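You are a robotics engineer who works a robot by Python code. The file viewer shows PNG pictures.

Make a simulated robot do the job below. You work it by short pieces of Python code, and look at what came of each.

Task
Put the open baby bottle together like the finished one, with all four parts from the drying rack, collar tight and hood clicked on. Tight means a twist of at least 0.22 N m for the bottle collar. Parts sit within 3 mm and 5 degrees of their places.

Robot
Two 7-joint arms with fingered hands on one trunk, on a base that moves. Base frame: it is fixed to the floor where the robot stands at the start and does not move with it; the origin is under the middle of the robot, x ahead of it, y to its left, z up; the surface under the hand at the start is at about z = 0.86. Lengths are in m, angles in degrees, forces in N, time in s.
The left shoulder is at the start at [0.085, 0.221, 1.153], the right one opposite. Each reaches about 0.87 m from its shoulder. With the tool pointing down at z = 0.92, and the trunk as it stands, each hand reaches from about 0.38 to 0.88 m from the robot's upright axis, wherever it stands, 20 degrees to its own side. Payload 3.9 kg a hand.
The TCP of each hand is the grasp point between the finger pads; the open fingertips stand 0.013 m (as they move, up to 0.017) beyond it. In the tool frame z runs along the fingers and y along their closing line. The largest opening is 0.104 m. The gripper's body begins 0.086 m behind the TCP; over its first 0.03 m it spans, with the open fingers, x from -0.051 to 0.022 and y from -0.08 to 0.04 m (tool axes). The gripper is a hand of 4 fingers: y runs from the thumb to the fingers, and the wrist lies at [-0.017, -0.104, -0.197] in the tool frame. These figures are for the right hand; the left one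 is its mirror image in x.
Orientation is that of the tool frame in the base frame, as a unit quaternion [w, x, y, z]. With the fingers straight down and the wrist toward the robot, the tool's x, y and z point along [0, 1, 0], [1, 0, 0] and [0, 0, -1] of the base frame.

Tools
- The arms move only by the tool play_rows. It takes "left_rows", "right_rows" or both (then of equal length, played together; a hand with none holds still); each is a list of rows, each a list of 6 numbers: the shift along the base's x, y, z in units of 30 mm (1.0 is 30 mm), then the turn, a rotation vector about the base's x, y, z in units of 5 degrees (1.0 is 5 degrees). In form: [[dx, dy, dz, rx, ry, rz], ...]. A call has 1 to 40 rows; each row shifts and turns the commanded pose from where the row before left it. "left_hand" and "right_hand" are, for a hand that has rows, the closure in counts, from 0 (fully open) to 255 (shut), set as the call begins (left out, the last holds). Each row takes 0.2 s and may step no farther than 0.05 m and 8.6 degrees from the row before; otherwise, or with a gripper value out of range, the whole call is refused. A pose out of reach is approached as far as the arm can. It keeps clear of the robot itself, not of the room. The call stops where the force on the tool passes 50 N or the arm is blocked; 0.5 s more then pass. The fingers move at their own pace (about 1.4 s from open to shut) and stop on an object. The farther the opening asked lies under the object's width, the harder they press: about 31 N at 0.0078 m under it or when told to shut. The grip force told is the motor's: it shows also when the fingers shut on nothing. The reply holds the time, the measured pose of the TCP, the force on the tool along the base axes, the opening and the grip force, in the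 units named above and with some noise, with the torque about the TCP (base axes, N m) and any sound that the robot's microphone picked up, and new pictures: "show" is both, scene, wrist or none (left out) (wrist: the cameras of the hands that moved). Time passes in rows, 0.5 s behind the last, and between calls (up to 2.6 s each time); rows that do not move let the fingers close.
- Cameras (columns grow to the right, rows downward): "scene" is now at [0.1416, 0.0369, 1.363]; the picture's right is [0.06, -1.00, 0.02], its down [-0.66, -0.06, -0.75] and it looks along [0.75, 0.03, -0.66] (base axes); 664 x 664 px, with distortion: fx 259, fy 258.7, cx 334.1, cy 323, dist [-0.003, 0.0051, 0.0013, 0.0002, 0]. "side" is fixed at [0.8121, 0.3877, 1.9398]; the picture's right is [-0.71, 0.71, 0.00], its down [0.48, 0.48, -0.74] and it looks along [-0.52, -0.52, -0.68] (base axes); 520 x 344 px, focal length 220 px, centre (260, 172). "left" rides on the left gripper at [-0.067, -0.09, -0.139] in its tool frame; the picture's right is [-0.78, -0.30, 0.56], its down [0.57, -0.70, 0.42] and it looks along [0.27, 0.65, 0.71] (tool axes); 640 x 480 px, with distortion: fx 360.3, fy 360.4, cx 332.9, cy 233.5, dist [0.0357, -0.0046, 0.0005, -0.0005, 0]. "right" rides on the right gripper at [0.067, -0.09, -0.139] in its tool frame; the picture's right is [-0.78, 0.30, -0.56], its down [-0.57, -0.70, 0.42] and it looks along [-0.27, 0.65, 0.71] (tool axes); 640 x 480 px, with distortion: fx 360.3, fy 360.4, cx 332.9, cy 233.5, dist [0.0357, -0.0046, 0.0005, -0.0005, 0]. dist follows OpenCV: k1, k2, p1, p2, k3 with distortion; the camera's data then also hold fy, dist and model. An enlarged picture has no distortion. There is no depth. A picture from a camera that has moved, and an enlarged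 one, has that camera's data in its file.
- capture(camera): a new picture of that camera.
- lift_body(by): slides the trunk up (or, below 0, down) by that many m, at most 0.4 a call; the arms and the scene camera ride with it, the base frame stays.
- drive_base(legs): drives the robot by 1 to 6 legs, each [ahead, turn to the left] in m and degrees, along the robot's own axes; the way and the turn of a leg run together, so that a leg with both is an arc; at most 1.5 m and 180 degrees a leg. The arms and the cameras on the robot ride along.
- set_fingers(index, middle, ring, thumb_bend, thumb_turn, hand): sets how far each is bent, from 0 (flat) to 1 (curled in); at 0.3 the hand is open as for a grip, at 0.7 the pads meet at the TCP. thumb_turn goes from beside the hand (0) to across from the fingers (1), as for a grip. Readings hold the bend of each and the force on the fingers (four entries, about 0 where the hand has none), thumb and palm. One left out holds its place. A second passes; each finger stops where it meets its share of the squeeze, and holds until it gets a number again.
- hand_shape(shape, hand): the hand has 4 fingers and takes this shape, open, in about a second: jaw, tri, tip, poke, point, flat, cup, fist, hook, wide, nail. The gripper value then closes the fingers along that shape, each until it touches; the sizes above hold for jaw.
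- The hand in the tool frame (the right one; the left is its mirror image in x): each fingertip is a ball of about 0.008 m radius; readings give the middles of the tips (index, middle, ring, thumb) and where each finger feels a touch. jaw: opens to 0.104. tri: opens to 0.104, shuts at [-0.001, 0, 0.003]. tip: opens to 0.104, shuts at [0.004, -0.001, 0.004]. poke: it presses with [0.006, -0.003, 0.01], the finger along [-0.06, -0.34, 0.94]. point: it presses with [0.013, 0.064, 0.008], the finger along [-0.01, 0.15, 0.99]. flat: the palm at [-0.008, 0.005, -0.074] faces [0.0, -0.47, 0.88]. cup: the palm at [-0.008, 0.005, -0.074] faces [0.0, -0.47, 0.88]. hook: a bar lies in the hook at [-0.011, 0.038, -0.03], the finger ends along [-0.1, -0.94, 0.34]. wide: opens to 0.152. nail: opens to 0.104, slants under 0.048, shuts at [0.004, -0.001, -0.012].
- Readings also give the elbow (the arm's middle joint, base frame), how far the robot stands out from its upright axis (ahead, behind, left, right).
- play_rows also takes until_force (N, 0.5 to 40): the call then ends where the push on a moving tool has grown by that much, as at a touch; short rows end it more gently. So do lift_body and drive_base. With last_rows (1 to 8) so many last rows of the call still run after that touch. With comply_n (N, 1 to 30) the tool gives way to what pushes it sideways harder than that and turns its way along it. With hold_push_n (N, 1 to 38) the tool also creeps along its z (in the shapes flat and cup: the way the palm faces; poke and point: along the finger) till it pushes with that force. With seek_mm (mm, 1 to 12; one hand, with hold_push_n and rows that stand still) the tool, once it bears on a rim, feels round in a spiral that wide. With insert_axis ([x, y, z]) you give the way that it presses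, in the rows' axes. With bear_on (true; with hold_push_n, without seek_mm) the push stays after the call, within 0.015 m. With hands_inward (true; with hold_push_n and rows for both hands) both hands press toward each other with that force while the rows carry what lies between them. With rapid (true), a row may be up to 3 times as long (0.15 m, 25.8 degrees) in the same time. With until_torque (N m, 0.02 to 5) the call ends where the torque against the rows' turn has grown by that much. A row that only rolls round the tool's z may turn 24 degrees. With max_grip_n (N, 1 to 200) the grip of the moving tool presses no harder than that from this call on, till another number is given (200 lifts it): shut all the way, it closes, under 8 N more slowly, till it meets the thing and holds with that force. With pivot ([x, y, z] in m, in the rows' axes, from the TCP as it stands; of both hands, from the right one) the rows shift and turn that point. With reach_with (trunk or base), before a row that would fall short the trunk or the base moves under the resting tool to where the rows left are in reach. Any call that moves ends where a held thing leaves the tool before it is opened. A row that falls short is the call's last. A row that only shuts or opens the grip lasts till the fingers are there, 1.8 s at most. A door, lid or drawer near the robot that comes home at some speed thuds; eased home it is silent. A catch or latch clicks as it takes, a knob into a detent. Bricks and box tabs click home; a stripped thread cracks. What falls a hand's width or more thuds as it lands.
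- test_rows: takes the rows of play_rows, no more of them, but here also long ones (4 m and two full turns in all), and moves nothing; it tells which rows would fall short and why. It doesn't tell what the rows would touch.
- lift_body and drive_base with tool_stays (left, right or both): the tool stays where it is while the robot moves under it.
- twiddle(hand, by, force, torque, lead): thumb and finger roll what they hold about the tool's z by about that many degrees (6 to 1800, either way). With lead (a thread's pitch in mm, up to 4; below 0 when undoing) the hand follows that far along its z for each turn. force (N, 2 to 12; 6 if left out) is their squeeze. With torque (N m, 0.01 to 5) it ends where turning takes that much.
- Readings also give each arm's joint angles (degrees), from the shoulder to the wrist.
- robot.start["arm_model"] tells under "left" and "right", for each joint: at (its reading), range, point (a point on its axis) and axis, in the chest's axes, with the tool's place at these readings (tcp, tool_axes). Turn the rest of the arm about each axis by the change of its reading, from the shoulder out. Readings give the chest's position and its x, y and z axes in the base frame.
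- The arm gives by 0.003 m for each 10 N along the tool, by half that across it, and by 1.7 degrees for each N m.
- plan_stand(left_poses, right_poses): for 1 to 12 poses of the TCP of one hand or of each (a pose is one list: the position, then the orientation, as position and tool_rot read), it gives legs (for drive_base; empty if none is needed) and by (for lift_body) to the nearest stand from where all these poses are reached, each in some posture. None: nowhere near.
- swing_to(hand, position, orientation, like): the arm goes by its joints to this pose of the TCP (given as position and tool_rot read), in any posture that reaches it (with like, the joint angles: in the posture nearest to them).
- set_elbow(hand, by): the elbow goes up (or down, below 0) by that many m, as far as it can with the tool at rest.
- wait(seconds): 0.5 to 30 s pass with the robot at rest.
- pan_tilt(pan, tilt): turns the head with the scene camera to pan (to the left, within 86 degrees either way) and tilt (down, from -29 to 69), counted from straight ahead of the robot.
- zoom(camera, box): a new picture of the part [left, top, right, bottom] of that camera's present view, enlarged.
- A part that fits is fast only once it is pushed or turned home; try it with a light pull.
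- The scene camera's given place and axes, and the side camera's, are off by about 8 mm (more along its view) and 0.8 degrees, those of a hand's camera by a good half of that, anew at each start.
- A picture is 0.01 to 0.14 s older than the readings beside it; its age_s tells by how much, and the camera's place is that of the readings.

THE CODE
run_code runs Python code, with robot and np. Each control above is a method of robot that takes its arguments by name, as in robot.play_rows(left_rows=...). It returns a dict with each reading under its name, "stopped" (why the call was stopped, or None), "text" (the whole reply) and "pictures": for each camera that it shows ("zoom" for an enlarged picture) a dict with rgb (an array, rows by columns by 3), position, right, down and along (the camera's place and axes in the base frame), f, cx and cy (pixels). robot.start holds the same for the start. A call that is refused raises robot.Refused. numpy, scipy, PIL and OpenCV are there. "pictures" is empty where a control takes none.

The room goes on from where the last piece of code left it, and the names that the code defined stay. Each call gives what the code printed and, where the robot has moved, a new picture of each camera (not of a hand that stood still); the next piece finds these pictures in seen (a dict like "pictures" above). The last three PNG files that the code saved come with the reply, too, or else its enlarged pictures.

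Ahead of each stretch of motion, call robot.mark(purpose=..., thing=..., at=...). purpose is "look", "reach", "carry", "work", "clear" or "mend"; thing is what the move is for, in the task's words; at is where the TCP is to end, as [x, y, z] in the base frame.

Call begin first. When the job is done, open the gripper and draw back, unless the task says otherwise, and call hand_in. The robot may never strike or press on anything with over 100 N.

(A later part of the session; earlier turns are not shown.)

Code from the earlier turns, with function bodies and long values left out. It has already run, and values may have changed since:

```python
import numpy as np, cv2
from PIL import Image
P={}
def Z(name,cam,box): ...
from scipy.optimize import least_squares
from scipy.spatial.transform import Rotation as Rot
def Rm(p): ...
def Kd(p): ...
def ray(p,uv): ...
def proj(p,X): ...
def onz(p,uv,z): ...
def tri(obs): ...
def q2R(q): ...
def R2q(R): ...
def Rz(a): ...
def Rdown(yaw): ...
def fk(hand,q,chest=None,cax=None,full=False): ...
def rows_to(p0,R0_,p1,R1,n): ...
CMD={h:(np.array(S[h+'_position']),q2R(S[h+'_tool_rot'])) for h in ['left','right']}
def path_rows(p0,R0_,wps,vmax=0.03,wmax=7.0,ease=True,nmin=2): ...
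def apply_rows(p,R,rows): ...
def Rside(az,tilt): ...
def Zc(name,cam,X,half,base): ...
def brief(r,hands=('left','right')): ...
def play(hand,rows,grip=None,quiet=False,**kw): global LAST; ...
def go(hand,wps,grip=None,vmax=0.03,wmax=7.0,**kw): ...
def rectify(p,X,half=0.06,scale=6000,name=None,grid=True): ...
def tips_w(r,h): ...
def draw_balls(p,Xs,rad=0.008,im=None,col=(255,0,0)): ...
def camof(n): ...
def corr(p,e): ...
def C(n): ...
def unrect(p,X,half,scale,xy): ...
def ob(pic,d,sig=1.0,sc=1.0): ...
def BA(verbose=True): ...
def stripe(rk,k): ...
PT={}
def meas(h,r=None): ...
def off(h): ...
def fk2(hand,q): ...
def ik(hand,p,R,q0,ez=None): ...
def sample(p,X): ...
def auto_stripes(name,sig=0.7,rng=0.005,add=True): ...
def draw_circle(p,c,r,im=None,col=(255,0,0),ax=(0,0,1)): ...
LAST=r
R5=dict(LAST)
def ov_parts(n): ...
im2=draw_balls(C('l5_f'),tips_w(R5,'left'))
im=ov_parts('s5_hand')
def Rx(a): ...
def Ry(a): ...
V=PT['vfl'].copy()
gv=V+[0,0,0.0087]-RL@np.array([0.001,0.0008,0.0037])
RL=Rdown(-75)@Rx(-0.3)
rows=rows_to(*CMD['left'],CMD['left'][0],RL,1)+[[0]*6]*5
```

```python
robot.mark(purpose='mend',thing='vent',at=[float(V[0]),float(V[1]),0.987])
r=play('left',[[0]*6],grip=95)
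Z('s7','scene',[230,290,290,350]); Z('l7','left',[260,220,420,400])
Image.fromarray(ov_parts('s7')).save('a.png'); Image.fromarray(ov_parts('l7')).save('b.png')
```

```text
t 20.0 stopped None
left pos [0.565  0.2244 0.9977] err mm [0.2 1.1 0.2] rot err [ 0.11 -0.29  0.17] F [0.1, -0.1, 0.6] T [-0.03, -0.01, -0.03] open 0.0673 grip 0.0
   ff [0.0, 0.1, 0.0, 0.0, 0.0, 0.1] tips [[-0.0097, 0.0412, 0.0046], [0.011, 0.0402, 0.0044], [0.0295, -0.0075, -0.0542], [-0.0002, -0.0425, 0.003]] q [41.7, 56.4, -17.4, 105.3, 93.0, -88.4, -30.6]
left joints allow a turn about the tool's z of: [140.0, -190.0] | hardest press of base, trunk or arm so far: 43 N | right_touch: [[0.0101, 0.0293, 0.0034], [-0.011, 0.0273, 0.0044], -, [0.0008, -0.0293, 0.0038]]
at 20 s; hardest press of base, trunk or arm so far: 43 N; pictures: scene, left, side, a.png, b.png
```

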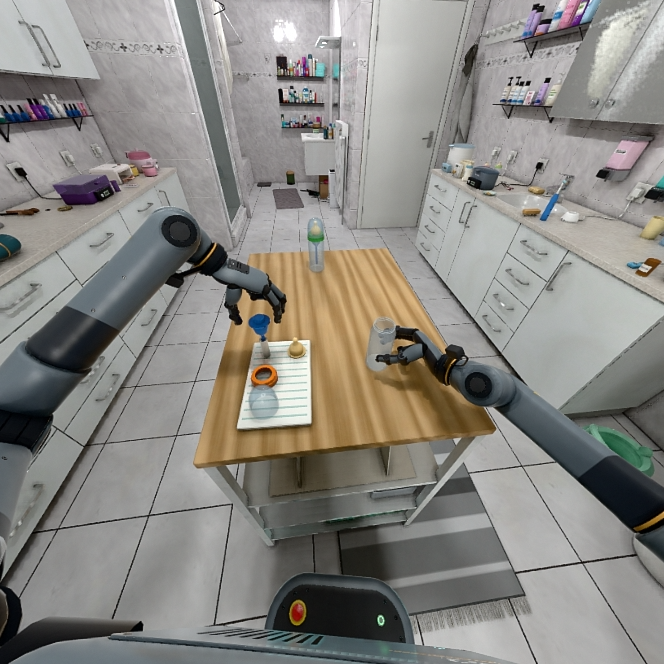

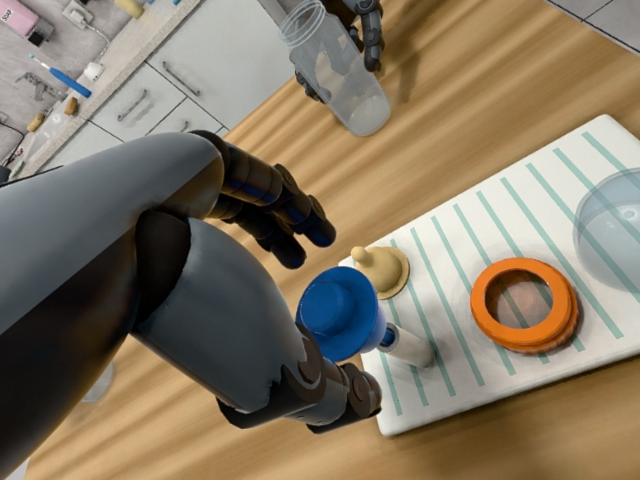

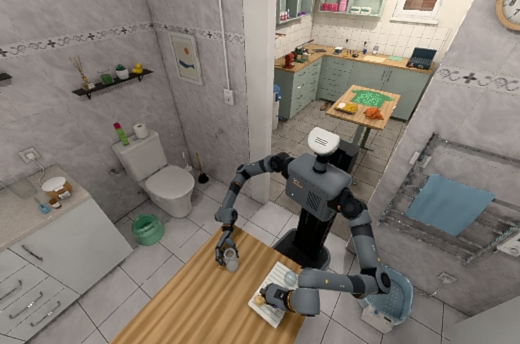

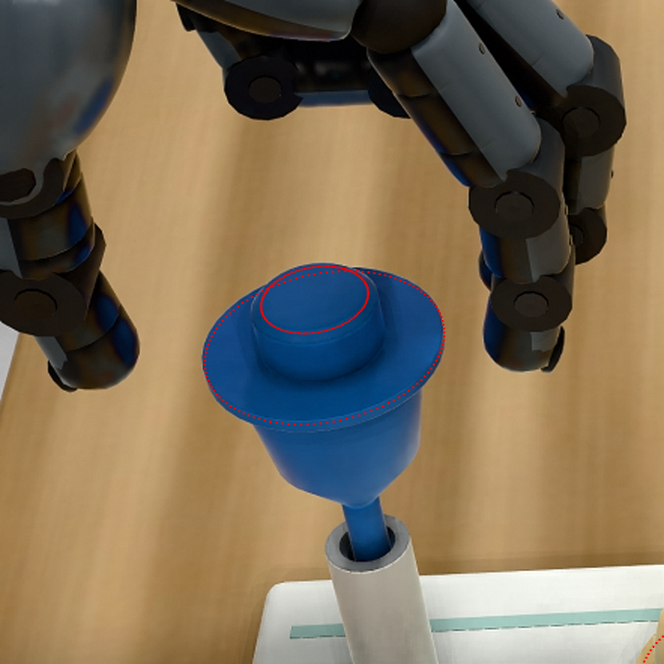

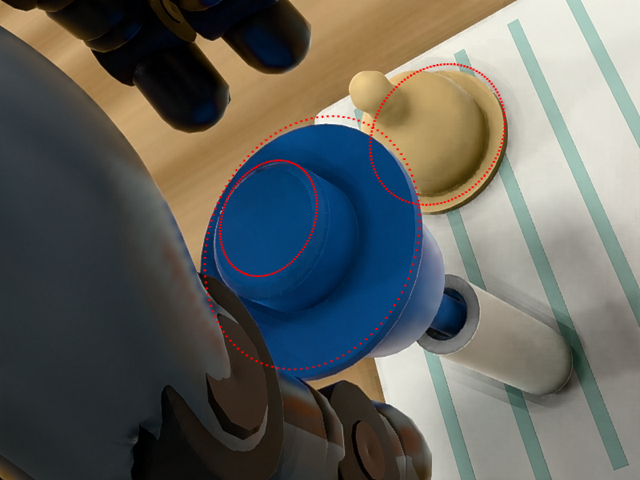

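```python
RL=Rdown(-75)@Rx(-1.5)
gv=np.array([0.5661,0.2224,0.9837])-RL@np.array([0.0005,0.0002,0.0034])
robot.mark(purpose='reach',thing='vent',at=[float(v) for v in gv])
o=np.array([0.0003,0.0004,0.0005])
r=play('left',rows_to(*CMD['left'],gv-o,RL,2),quiet=True); print(meas('left')[0]-gv)
r=play('left',[[0]*6],grip=255,max_grip_n=14)
Z('s7','scene',[230,290,290,350]); Z('l7','left',[260,220,420,400]);
```

```text
[-0.0008 -0.0008  0.0009]
t 22.2 stopped None
left pos [0.5648 0.2217 0.988 ] err mm [-0.4 -0.4  1.4] rot err [ 0.13 -0.13  0.06] F [-0.3, 0.5, 0.1] T [-0.01, 0.0, 0.01] open 0.0424 grip 5.1
   ff [1.1, 0.0, 0.0, 0.0, 1.2, 0.0] tips [[-0.0093, 0.0246, 0.0053], [0.0115, 0.0282, 0.0022], [0.0295, -0.0075, -0.0542], [-0.0007, -0.0341, 0.0031]] q [40.0, 55.9, -17.1, 105.6, 92.7, -86.8, -31.5]
left joints allow a turn about the tool's z of: [140.0, -190.0] | hardest press of base, trunk or arm so far: 43 N | left_touch: [[-0.0064, 0.0191, 0.0038], -, -, [0.0005, -0.0261, 0.0037]] | right_touch: [[0.0097, 0.0288, 0.0039], [-0.0117, 0.0286, 0.0049], -, [0.0013, -0.0289, 0.004]]
at 22 s; hardest press of base, trunk or arm so far: 43 N; pictures: scene, left, side, 089_zoom.png, 090_zoom.png
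```

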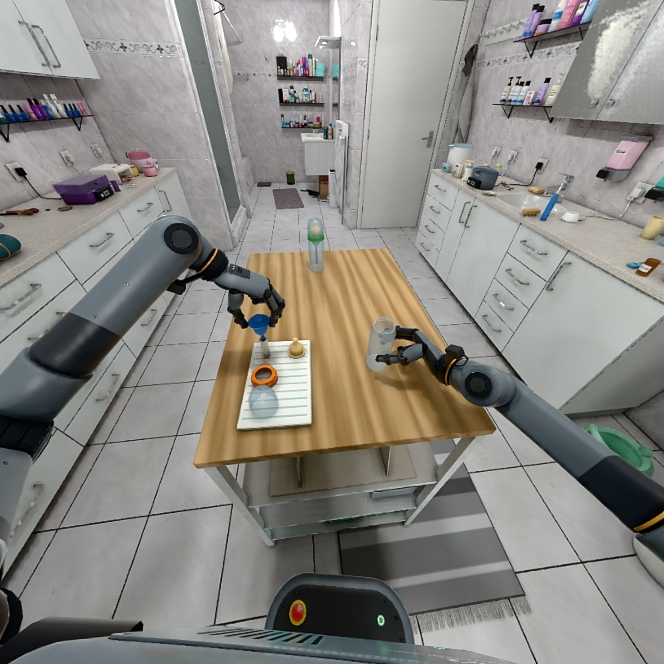

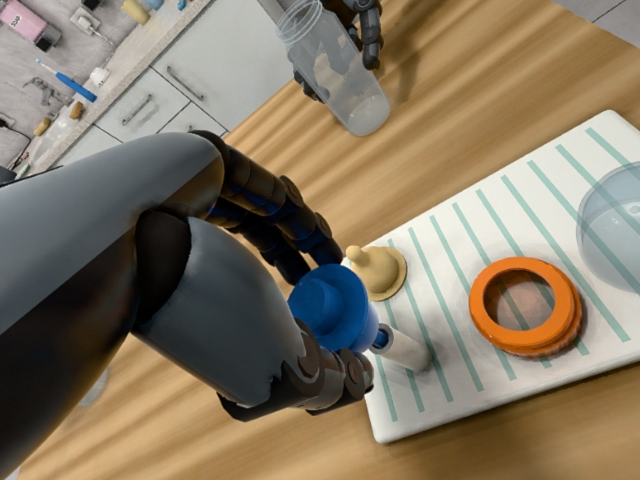

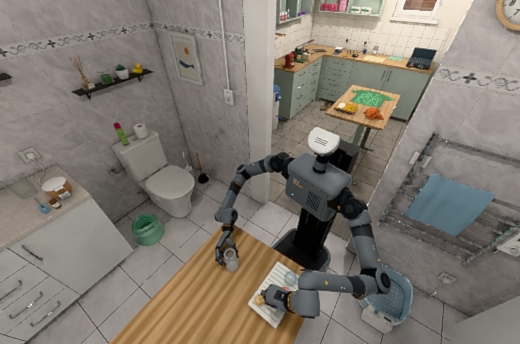

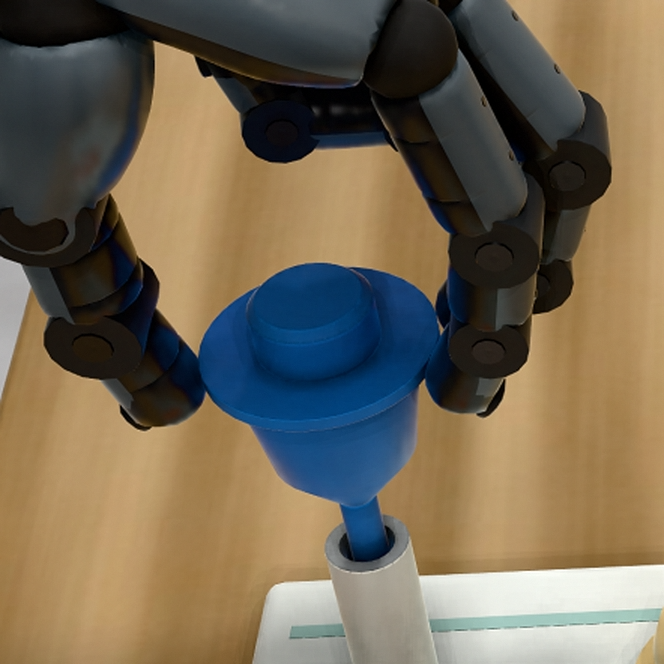

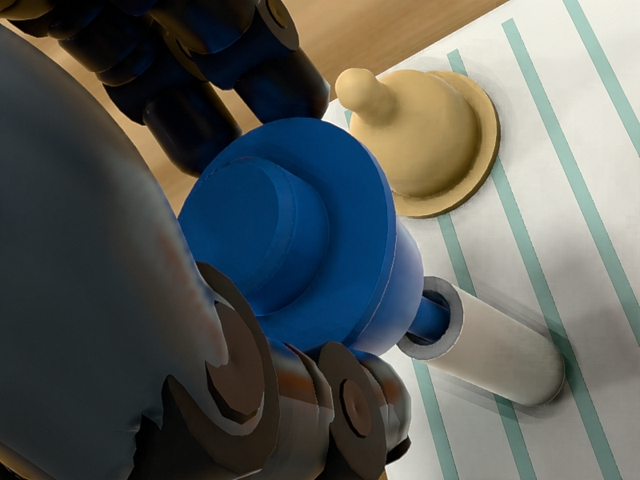

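```python
r=robot.capture(camera='left'); print(r['text'])
if 'left_position' not in r:
    r=robot.wait(seconds=0.5)
LAST=r; brief(r)
```

```text
taken
t 22.7 stopped None
left pos [0.5646 0.2217 0.9877] err mm [-0.6 -0.4  1.1] rot err [ 0.13 -0.13  0.06] F [-0.2, 0.9, 0.0] T [-0.03, -0.04, 0.02] open 0.0337 grip 13.8
   ff [3.3, 3.0, 0.0, 0.1, 6.1, 0.0] tips [[-0.0092, 0.0191, 0.0028], [0.011, 0.0246, 0.0029], [0.0305, -0.0072, -0.0571], [-0.0006, -0.0223, 0.0016]] q [40.0, 55.9, -17.1, 105.6, 92.7, -86.8, -31.5]
right pos [ 0.5689 -0.0614  0.9206] err mm [ 0.4 -0.8  0.1] rot err [ 0.39 -0.22 -0.02] F [0.1, 0.4, -0.1] T [-0.01, -0.02, 0.03] open 0.0474 grip 22.3
   ff [11.3, 10.4, 0.0, 0.0, 21.3, 0.0] tips [[0.0101, 0.034, 0.0037], [-0.0106, 0.0333, 0.0039], [-0.0295, -0.0045, -0.0634], [0.0003, -0.0345, 0.0031]] q [11.7, 52.8, -26.9, 103.0, -93.4, 17.8, -139.2]
hardest press of base, trunk or arm so far: 43 N | left_touch: [[-0.0064, 0.0189, -0.0057], [0.0103, 0.0189, 0.0012], -, [0.0012, -0.0187, -0.0061]] | right_touch: [[0.0096, 0.0295, 0.0036], [-0.0111, 0.0286, 0.0049], -, [0.0011, -0.0291, 0.0043]]
at 23 s; hardest press of base, trunk or arm so far: 43 N; pictures: scene, left, side
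```

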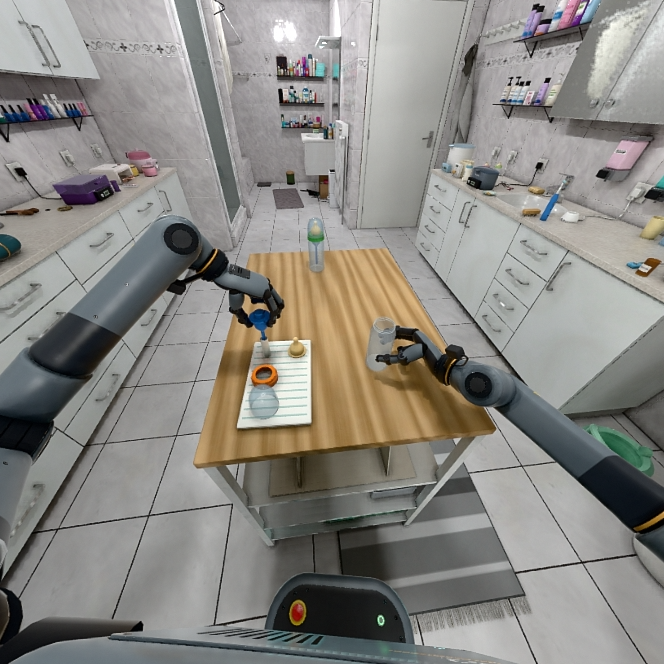

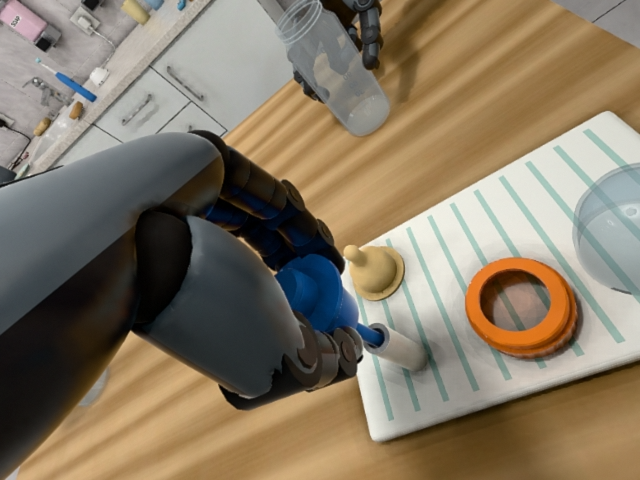

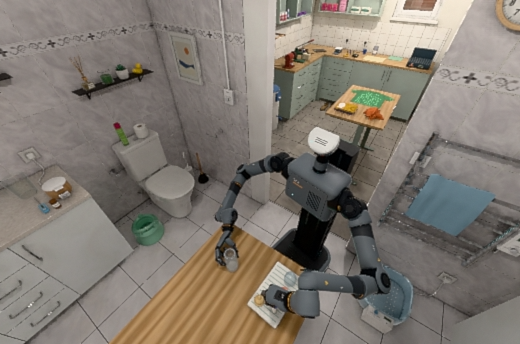

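```python
Z('s8','scene',[230,290,290,350]); Z('l8','left',[260,220,420,400]);
```

```text
at 23 s; hardest press of base, trunk or arm so far: 43 N; pictures: 095_zoom.png, 096_zoom.png
```

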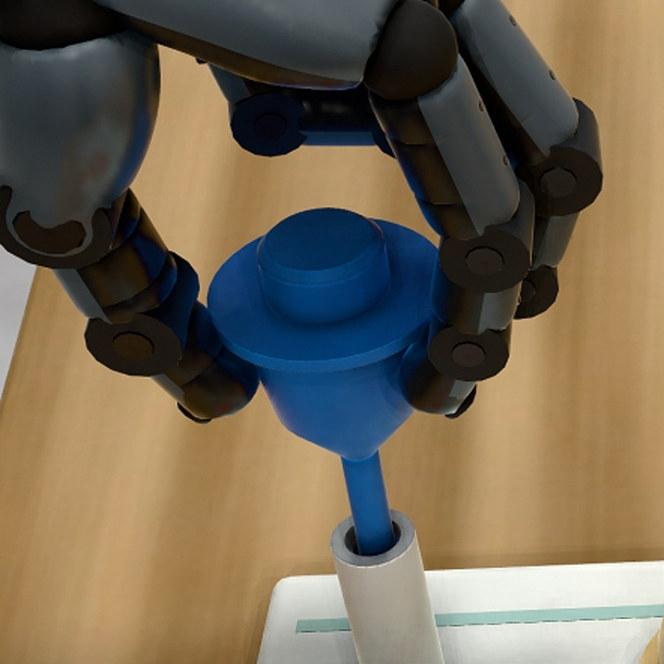

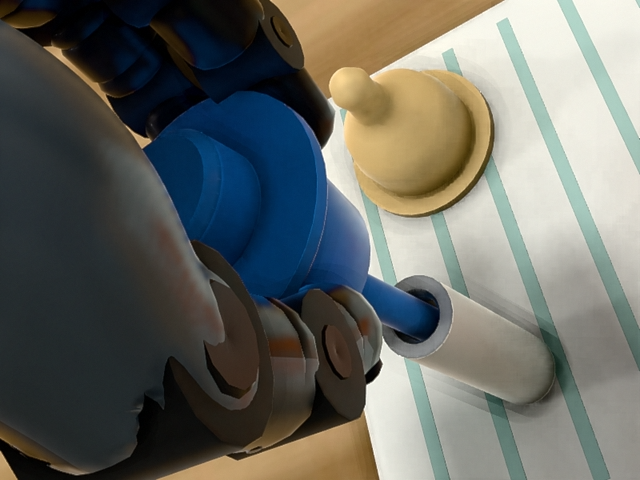

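```python
B=np.array([0.5685,-0.0555])
robot.mark(purpose='carry',thing='vent',at=[float(B[0]),float(B[1]),1.005])
p0=CMD['left'][0]
rows=[[0,0,0.15,0,0,0],[0,0,0.3,0,0,0],[0,0,0.45,0,0,0],[0,0,0.55,0,0,0],[0,0,0.6,0,0,0]]
p1,R1_=apply_rows(*CMD['left'],rows)
rows2=path_rows(p1,R1_,[(np.r_[p0[0],p0[1]-0.03,1.10],RL),(np.r_[B[0],0.08,1.125],RL),(np.r_[B,1.12],RL)],vmax=0.035,ease=False)
# ease out at the end
last=np.array(rows2[-1]); rows2=rows2[:-1]+[list(last*0.65),list(last*0.35)]
r=play('left',rows+rows2)
brief(r,('right',))
```

```text
t 26.1 stopped None
left pos [ 0.5663 -0.0553  1.1198] err mm [-2.2  0.2 -0.2] rot err [ 0.47 -0.09  0.06] F [-0.1, -0.1, -0.4] T [0.02, 0.02, 0.03] open 0.0268 grip 14.3
   ff [4.5, 6.9, 0.0, 0.1, 11.1, 0.0] tips [[-0.0081, 0.0155, 0.0041], [0.0118, 0.0219, 0.0031], [0.0301, -0.0039, -0.0658], [-0.0004, -0.0217, 0.0023]] q [77.2, 29.2, -37.8, 91.7, 83.0, -85.5, -3.3]
left joints allow a turn about the tool's z of: [70.0, -150.0] | hardest press of base, trunk or arm so far: 43 N | left_touch: [[-0.0046, 0.0164, -0.0049], [0.0108, 0.0167, 0.0014], -, [0.0011, -0.0193, -0.004]] | right_touch: [[0.0103, 0.0295, 0.0043], [-0.0106, 0.0272, 0.0048], -, [0.0011, -0.029, 0.0047]]
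t 26.1 stopped None
right pos [ 0.5689 -0.0617  0.9207] err mm [ 0.4 -1.1  0.2] rot err [ 0.36 -0.03  0.  ] F [-0.7, -1.2, -0.3] T [-0.02, -0.03, 0.01] open 0.0467 grip 22.2
   ff [11.3, 9.5, 0.0, 0.0, 20.5, 0.0] tips [[0.0101, 0.034, 0.0037], [-0.0106, 0.0333, 0.0039], [-0.0302, -0.004, -0.0649], [0.0001, -0.0341, 0.0031]] q [11.7, 52.8, -26.9, 103.0, -93.5, 17.8, -139.1]
left joints allow a turn about the tool's z of: [70.0, -150.0] | hardest press of base, trunk or arm so far: 43 N | left_touch: [[-0.0046, 0.0164, -0.0049], [0.0108, 0.0167, 0.0014], -, [0.0011, -0.0193, -0.004]] | right_touch: [[0.0103, 0.0295, 0.0043], [-0.0106, 0.0272, 0.0048], -, [0.0011, -0.029, 0.0047]]
at 26 s; hardest press of base, trunk or arm so far: 43 N; pictures: scene, left, side
```

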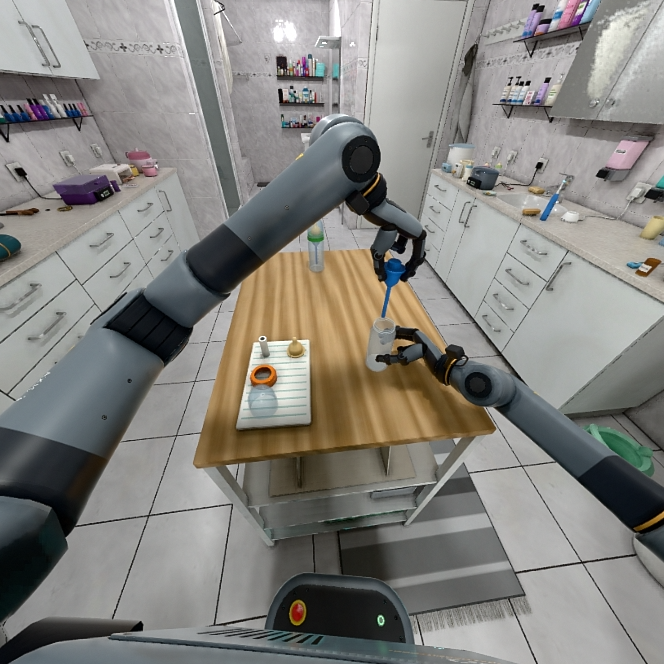

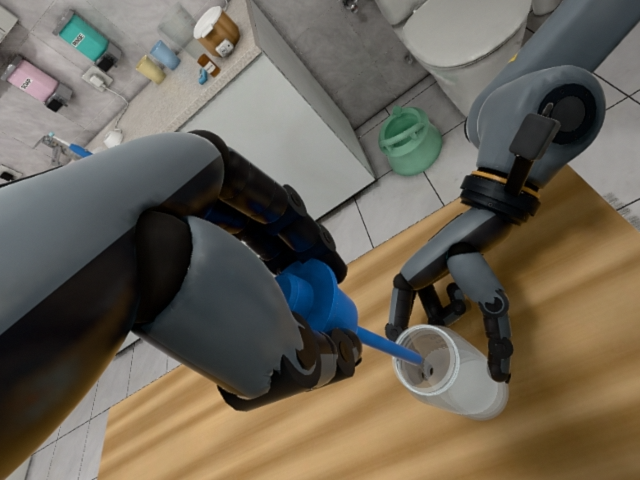

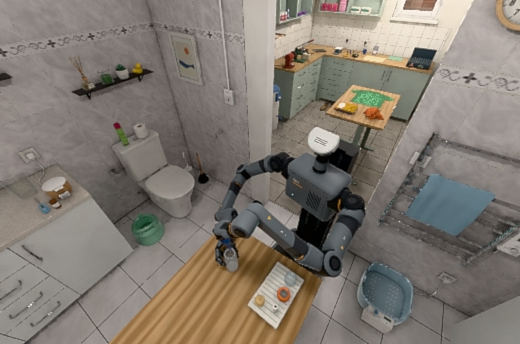

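```python
Z('s9','scene',[345,250,440,345]); Z('l9','left',[265,240,500,416]); Z('r9','right',[70,70,330,265]); Z('l9_rim','left',[370,310,490,400]); Z('r9_rim','right',[145,135,325,270]); Z('s9_rim','scene',[360,305,408,353])
def blue_mask(im):
    im=im.astype(int); return ((im[...,2]-im[...,0])>45)&(im[...,2]>70)&((im[...,2]-im[...,1])>20)
Image.fromarray(np.vstack([np.hstack([P['l9']['rgb'],P['r9']['rgb']]),np.hstack([P['l9_rim']['rgb'],P['r9_rim']['rgb']])])).save('a.png')
Image.fromarray(np.hstack([P['s9']['rgb'],P['s9_rim']['rgb']])).save('b.png')
```

```text
at 26 s; hardest press of base, trunk or arm so far: 43 N; pictures: a.png, b.png
```

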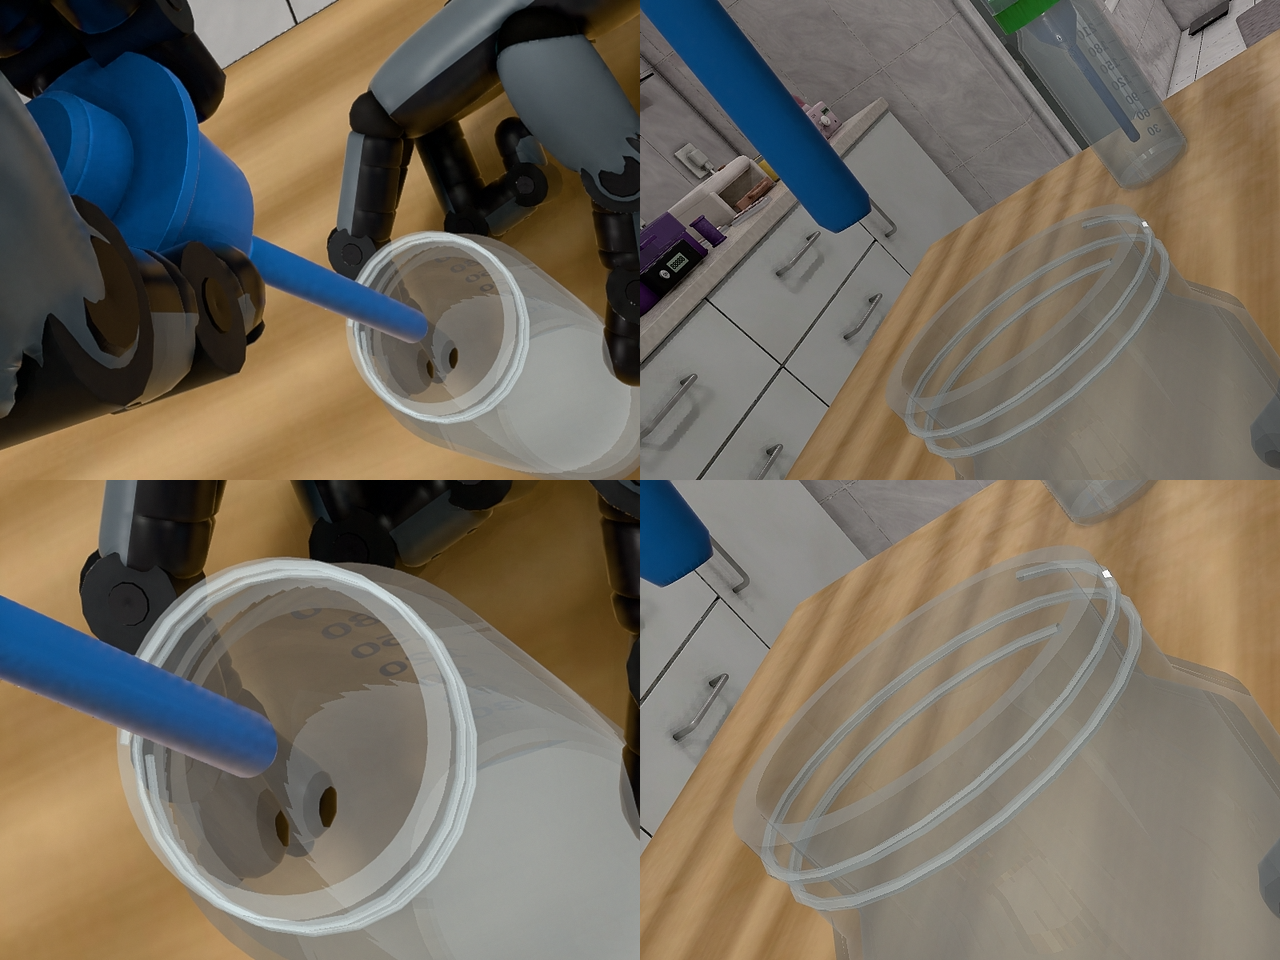

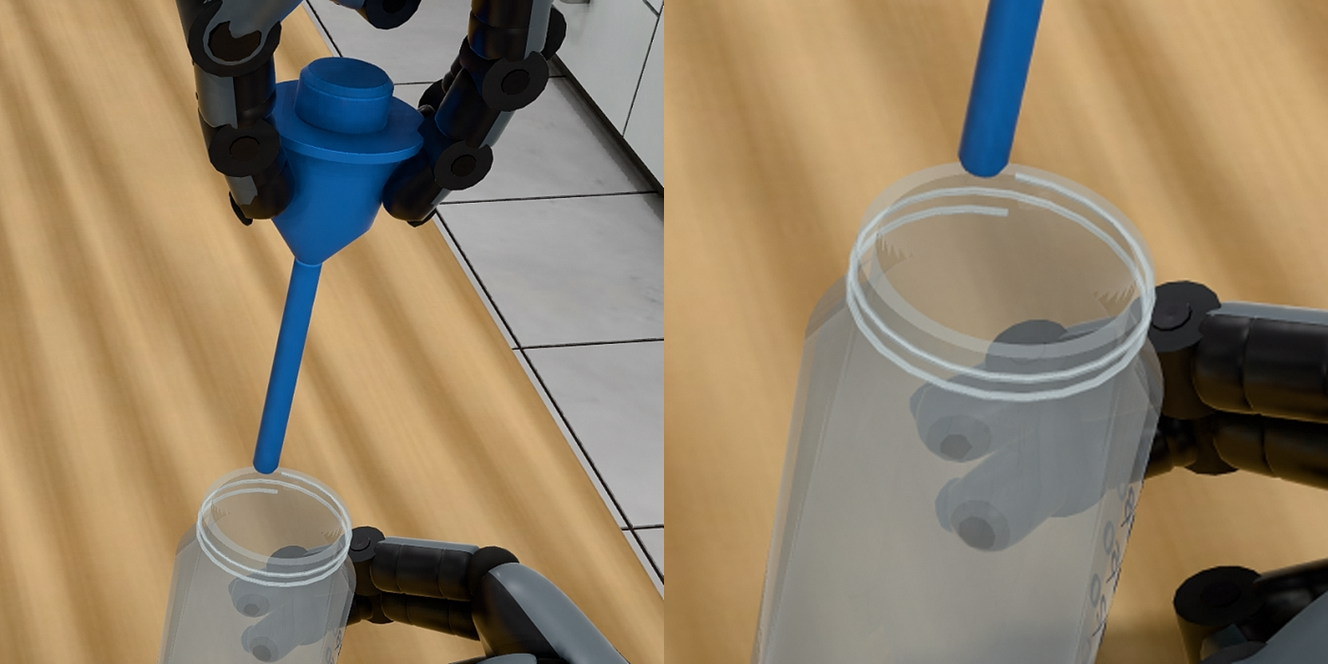

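```python
def circ_center(p,uvs,z):
    X=onz(p,np.array(uvs,float),z)[:,:2]; A=np.c_[2*X,np.ones(len(X))]; s=np.linalg.lstsq(A,(X**2).sum(1),rcond=None)[0]
    return s[:2],np.sqrt(s[2]+s[:2]@s[:2])
def fit_circle(obs,c0,r=None):
    def f(x):
        out=[]
        for p,uvs in obs:
            v=ray(p,np.array(uvs,float)); t=np.linspace(0,2*np.pi,720); Q=x[:3]+(x[3] if r is None else r)*np.c_[np.cos(t),np.sin(t),0*t]
            uv=proj(p,Q); dist=np.linalg.norm(x[:3]-p['position'])
            for q in np.array(uvs,float):
                i=np.argmin(((uv-q)**2).sum(1)); tg=uv[(i+1)%719]-uv[i-1]; tg/=np.linalg.norm(tg)+1e-12
                out.append((tg[0]*(q-uv[i])[1]-tg[1]*(q-uv[i])[0])*dist/p['f']*1000)
        return np.array(out)
    s=least_squares(f,np.array(c0,float),x_scale=0.001,diff_step=1e-4,loss='soft_l1',f_scale=0.3); return s.x,np.round(s.fun,1)
rim_r=[(95,330),(130,262),(200,196),(300,119),(380,78),(430,66),(455,80)]
rim_r=[(95,335),(112,285),(160,228),(240,160),(330,100),(400,70),(440,68)]
rim_s=[(858-664,235),(885-664,188),(935-664,166),(1040-664,165),(1100-664,190),(1143-664,230),(1130-664,325),(1030-664,358),(920-664,332),(866-664,280)]
rim_l=[(119,750-480),(135,830-480),(185,892-480),(290,920-480),(380,885-480),(440,800-480),(445,700-480),(400,615-480)]
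print(fit_circle([(C('r9_rim'),rim_r),(C('s9_rim'),rim_s),(C('l9_rim'),rim_l)],[0.568,-0.056,0.993,0.0235]))
print(circ_center(C('s9_rim'),rim_s,0.9934),circ_center(C('l9_rim'),rim_l,0.9934))
print('end',tri([(C('s9_rim'),(984-664,160)),(C('l9_rim'),(251,749-480)),(C('r9'),(846-640,216))]))
print('neck',tri([(C('s9'),(308,256)),(C('l9'),(232,245))]))
print('knob',tri([(C('s9'),(347,74)),(C('l9'),(36,143))]))
print(meas('left'))
```

```text
(array([ 0.569 , -0.0561,  0.9957,  0.0233]), array([-0.4,  0.5,  0.4,  0.1,  0.1,  0.1,  0.2,  0. , -0. , -0.3,  0. , -0. , -0. , -0. ,  0.5,  0.9,  0.6, -0.8,  0.1,  0.4, -0.4, -0.4, -0. ,  0. , -0.3]))
(array([ 0.5711, -0.0565]), np.float64(0.023701854145176806)) (array([ 0.5697, -0.0565]), np.float64(0.02328836150533978))
end (array([ 0.5642, -0.049 ,  1.0186]), [np.float64(0.2), np.float64(0.4), np.float64(0.4)])
neck (array([ 0.57  , -0.0519,  1.0901]), [np.float64(0.7), np.float64(0.7)])
knob (array([ 0.5696, -0.0532,  1.1464]), [np.float64(0.9), np.float64(0.9)])
(array([ 0.5663, -0.0553,  1.1198]), array([[ 0.9656,  0.2598,  0.0083],
       [ 0.2599, -0.9655, -0.0171],
       [ 0.0036,  0.0186, -0.9998]]))
at 26 s; hardest press of base, trunk or arm so far: 43 N; pictures: none, as the robot has not moved
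```

```python
RIM=np.array([0.569,-0.0561,0.9957]); B=RIM[:2].copy()
pm,Rm_=meas('left')
ax=np.array([0.5696,-0.0532,1.1464])-np.array([0.5642,-0.049,1.0186]); ax/=np.linalg.norm(ax)
def align(ax):
    c=np.cross(ax,[0,0,1]); return Rot.from_rotvec(c/np.linalg.norm(c)*np.arcsin(np.linalg.norm(c))).as_matrix()
dR=align(ax); fl=np.array([0.5693,-0.0529,1.1314]); rel=dR@(fl-pm); print(rel)
Rv=dR@CMD['left'][1]; o=np.array([-0.0015,0.0002,0])
t1=np.r_[B-rel[:2],1.085]-o; t2=np.r_[B-rel[:2],1.0145]-o
r=go('left',[(t1,Rv),(t2,Rv)],vmax=0.016)
Z('s10','scene',[355,285,425,355]); Z('r10','right',[70,70,330,265]);
```

```text
[0.0025 0.0028 0.0116]
t 28.3 stopped None
left pos [ 0.5679 -0.0606  1.0162] err mm [-0.1 -1.5  1.7] rot err [0.1  0.08 0.2 ] F [-0.8, 0.6, 0.3] T [0.03, 0.04, 0.04] open 0.0268 grip 13.6
   ff [4.4, 7.0, 0.0, 0.0, 10.9, 0.0] tips [[-0.0081, 0.0155, 0.0041], [0.0118, 0.0219, 0.0031], [0.0301, -0.0039, -0.0658], [-0.0004, -0.0217, 0.0023]] q [64.1, 29.9, -43.0, 99.1, 73.5, -75.2, -5.5]
left joints allow a turn about the tool's z of: [100.0, -180.0] | hardest press of base, trunk or arm so far: 43 N | left_touch: [[-0.0055, 0.0164, -0.004], [0.0111, 0.017, 0.0023], -, [0.0022, -0.0193, -0.0043]] | right_touch: [[0.0103, 0.0292, 0.0036], [-0.0111, 0.0275, 0.0045], -, [0.0011, -0.0288, 0.0037]]
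at 28 s; hardest press of base, trunk or arm so far: 43 N; pictures: scene, left, side, 106_zoom.png, 107_zoom.png
```

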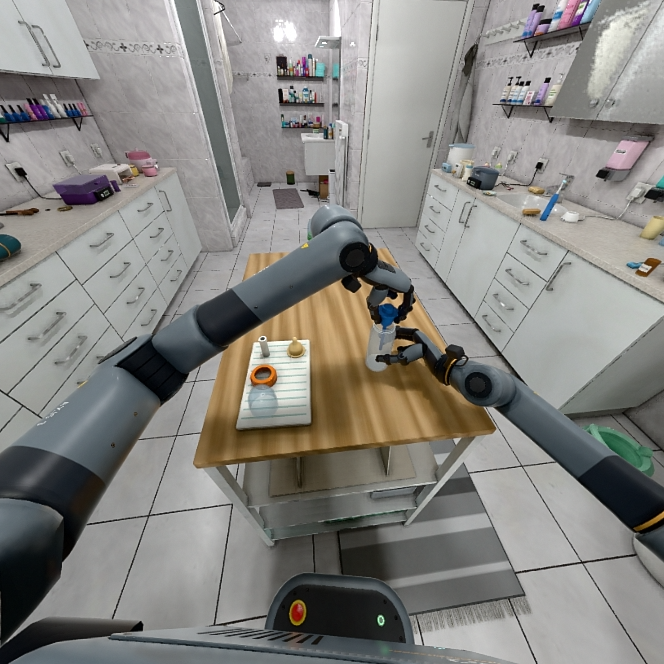

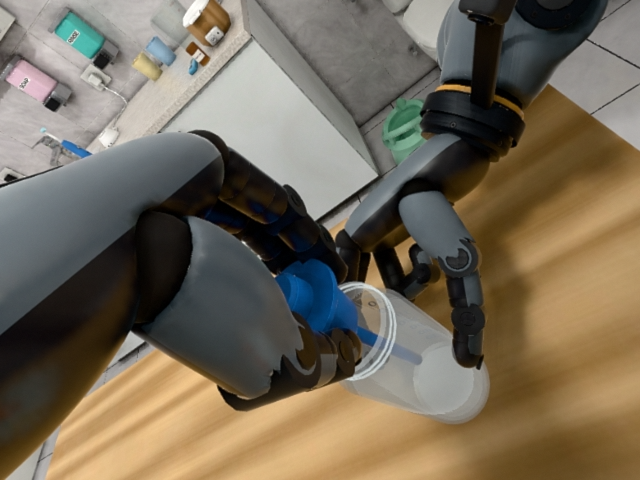

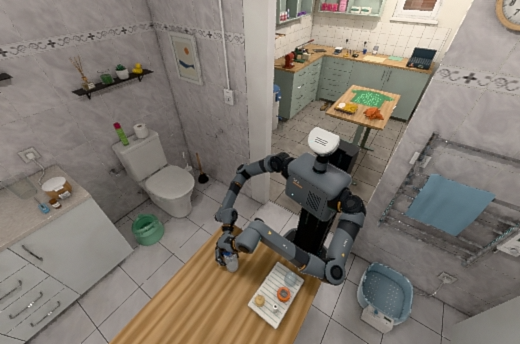

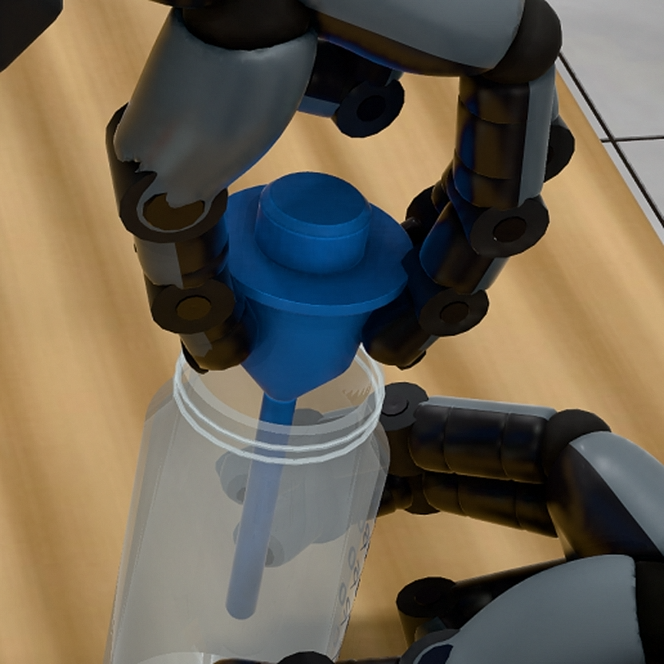

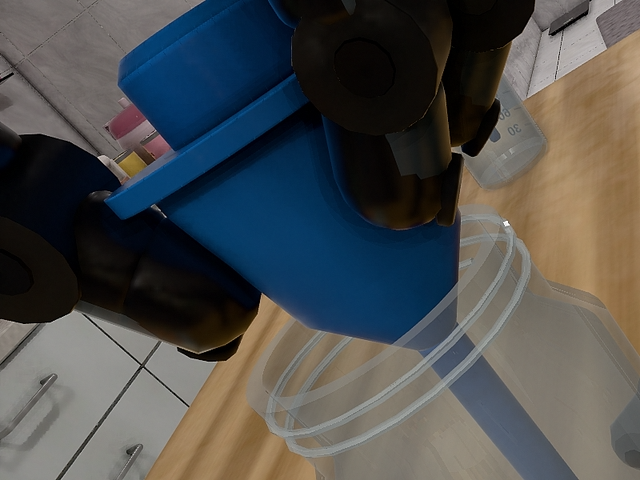

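```python
pm,_=meas('left'); d=np.array([0.5685,-0.0565,1.0075])-pm
rows=[list(d*w/0.03)+[0,0,0] for w in (0.2,0.4,0.4)]
r=play('left',rows,grip=160)
Z('r11','right',[70,70,330,265]); Z('s11','scene',[355,285,425,355]);
```

```text
t 29.4 stopped None
left pos [ 0.5701 -0.0568  1.0058] err mm [ 1.5 -1.8 -0. ] rot err [0.1  0.08 0.2 ] F [0.0, -0.4, 0.6] T [-0.01, -0.03, 0.02] open 0.0375 grip 0.1
   ff [0.0, 0.1, 0.0, 0.0, 0.4, 0.0] tips [[-0.0084, 0.0208, 0.0036], [0.0114, 0.0282, 0.0034], [0.0301, -0.0039, -0.0658], [-0.0002, -0.0287, 0.0021]] q [63.0, 30.3, -43.2, 99.5, 73.1, -74.7, -6.0]
left joints allow a turn about the tool's z of: [90.0, -180.0] | hardest press of base, trunk or arm so far: 43 N | left_touch: [-, -, -, [0.001, -0.0243, 0.0068]] | right_touch: [[0.0108, 0.0292, 0.0041], [-0.0108, 0.027, 0.0049], -, [0.0003, -0.0292, 0.0037]]
at 30 s; hardest press of base, trunk or arm so far: 43 N; pictures: scene, left, side, 110_zoom.png, 111_zoom.png
```

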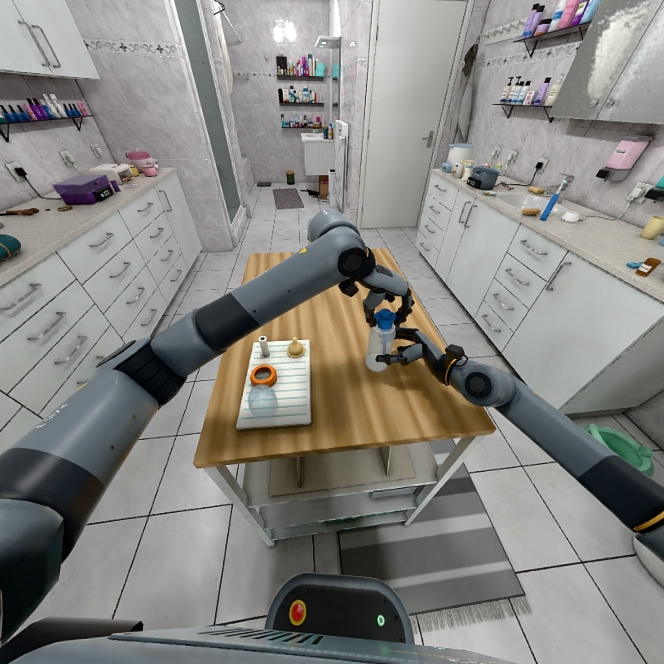

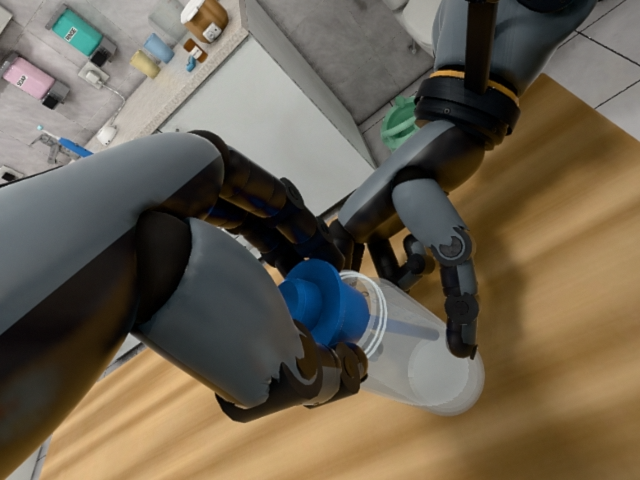

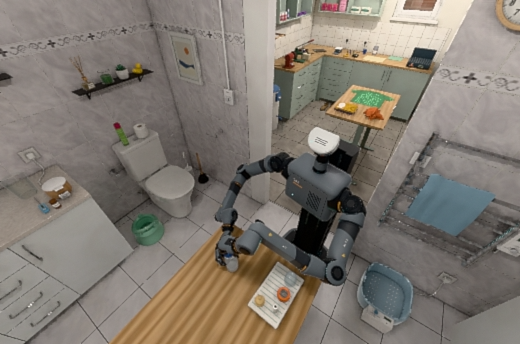

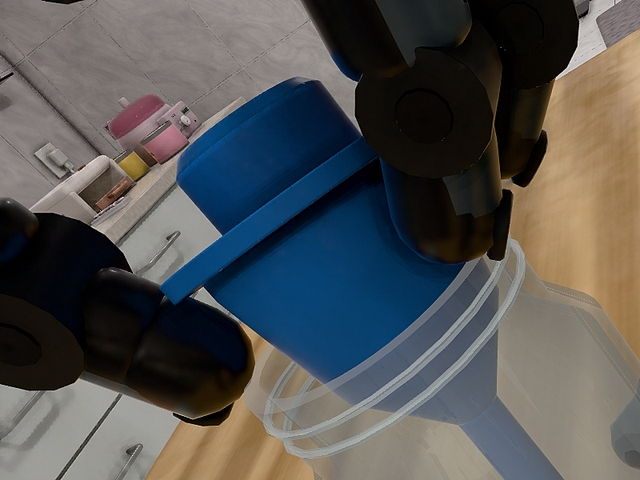

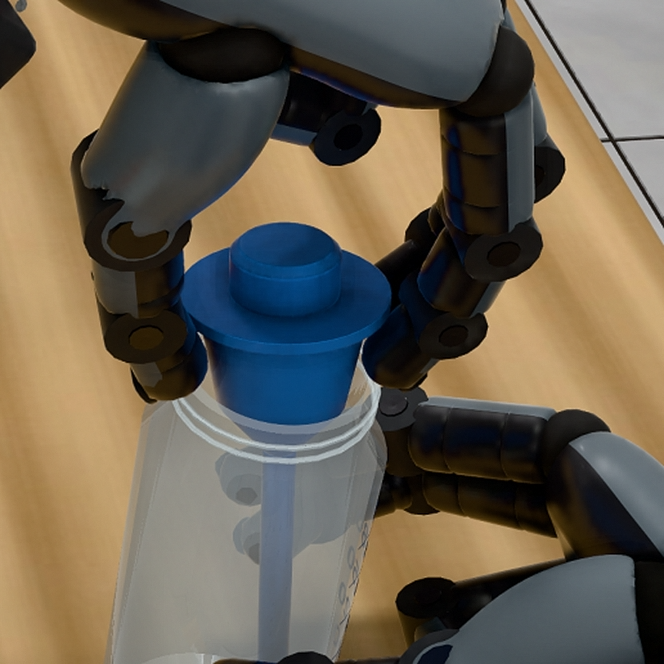

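```python
robot.mark(purpose='clear',thing='vent',at=[0.569,-0.056,1.06])
r=play('left',[[0]*6],grip=105)
Z('r12','right',[120,100,333,260]); Z('s12','scene',[355,285,425,355]); Z('s12_rack','scene',[228,325,338,435]); Z('r12_rack','right',[30,320,243,480])
Image.fromarray(P['r12']['rgb']).save('a.png'); Image.fromarray(ov_parts('s12_rack')).save('b.png'); Image.fromarray(ov_parts('r12_rack')).save('c.png')
```

```text
t 30.3 stopped None
left pos [ 0.57   -0.0568  1.0058] err mm [ 1.4 -1.8 -0. ] rot err [0.1  0.08 0.2 ] F [0.3, 0.2, -0.7] T [0.0, 0.02, 0.01] open 0.059 grip 0.1
   ff [0.1, 0.0, 0.1, 0.0, 0.1, 0.0] tips [[-0.01, 0.0378, 0.0041], [0.011, 0.0386, 0.0043], [0.0299, -0.0068, -0.0539], [0.0003, -0.0388, 0.0032]] q [63.0, 30.3, -43.2, 99.5, 73.1, -74.7, -6.0]
left joints allow a turn about the tool's z of: [90.0, -180.0] | hardest press of base, trunk or arm so far: 43 N | right_touch: [[0.0094, 0.0287, 0.0043], [-0.011, 0.0272, 0.0048], -, [0.0006, -0.0291, 0.0041]]
at 30 s; hardest press of base, trunk or arm so far: 43 N; pictures: scene, left, side, a.png, b.png, c.png
```

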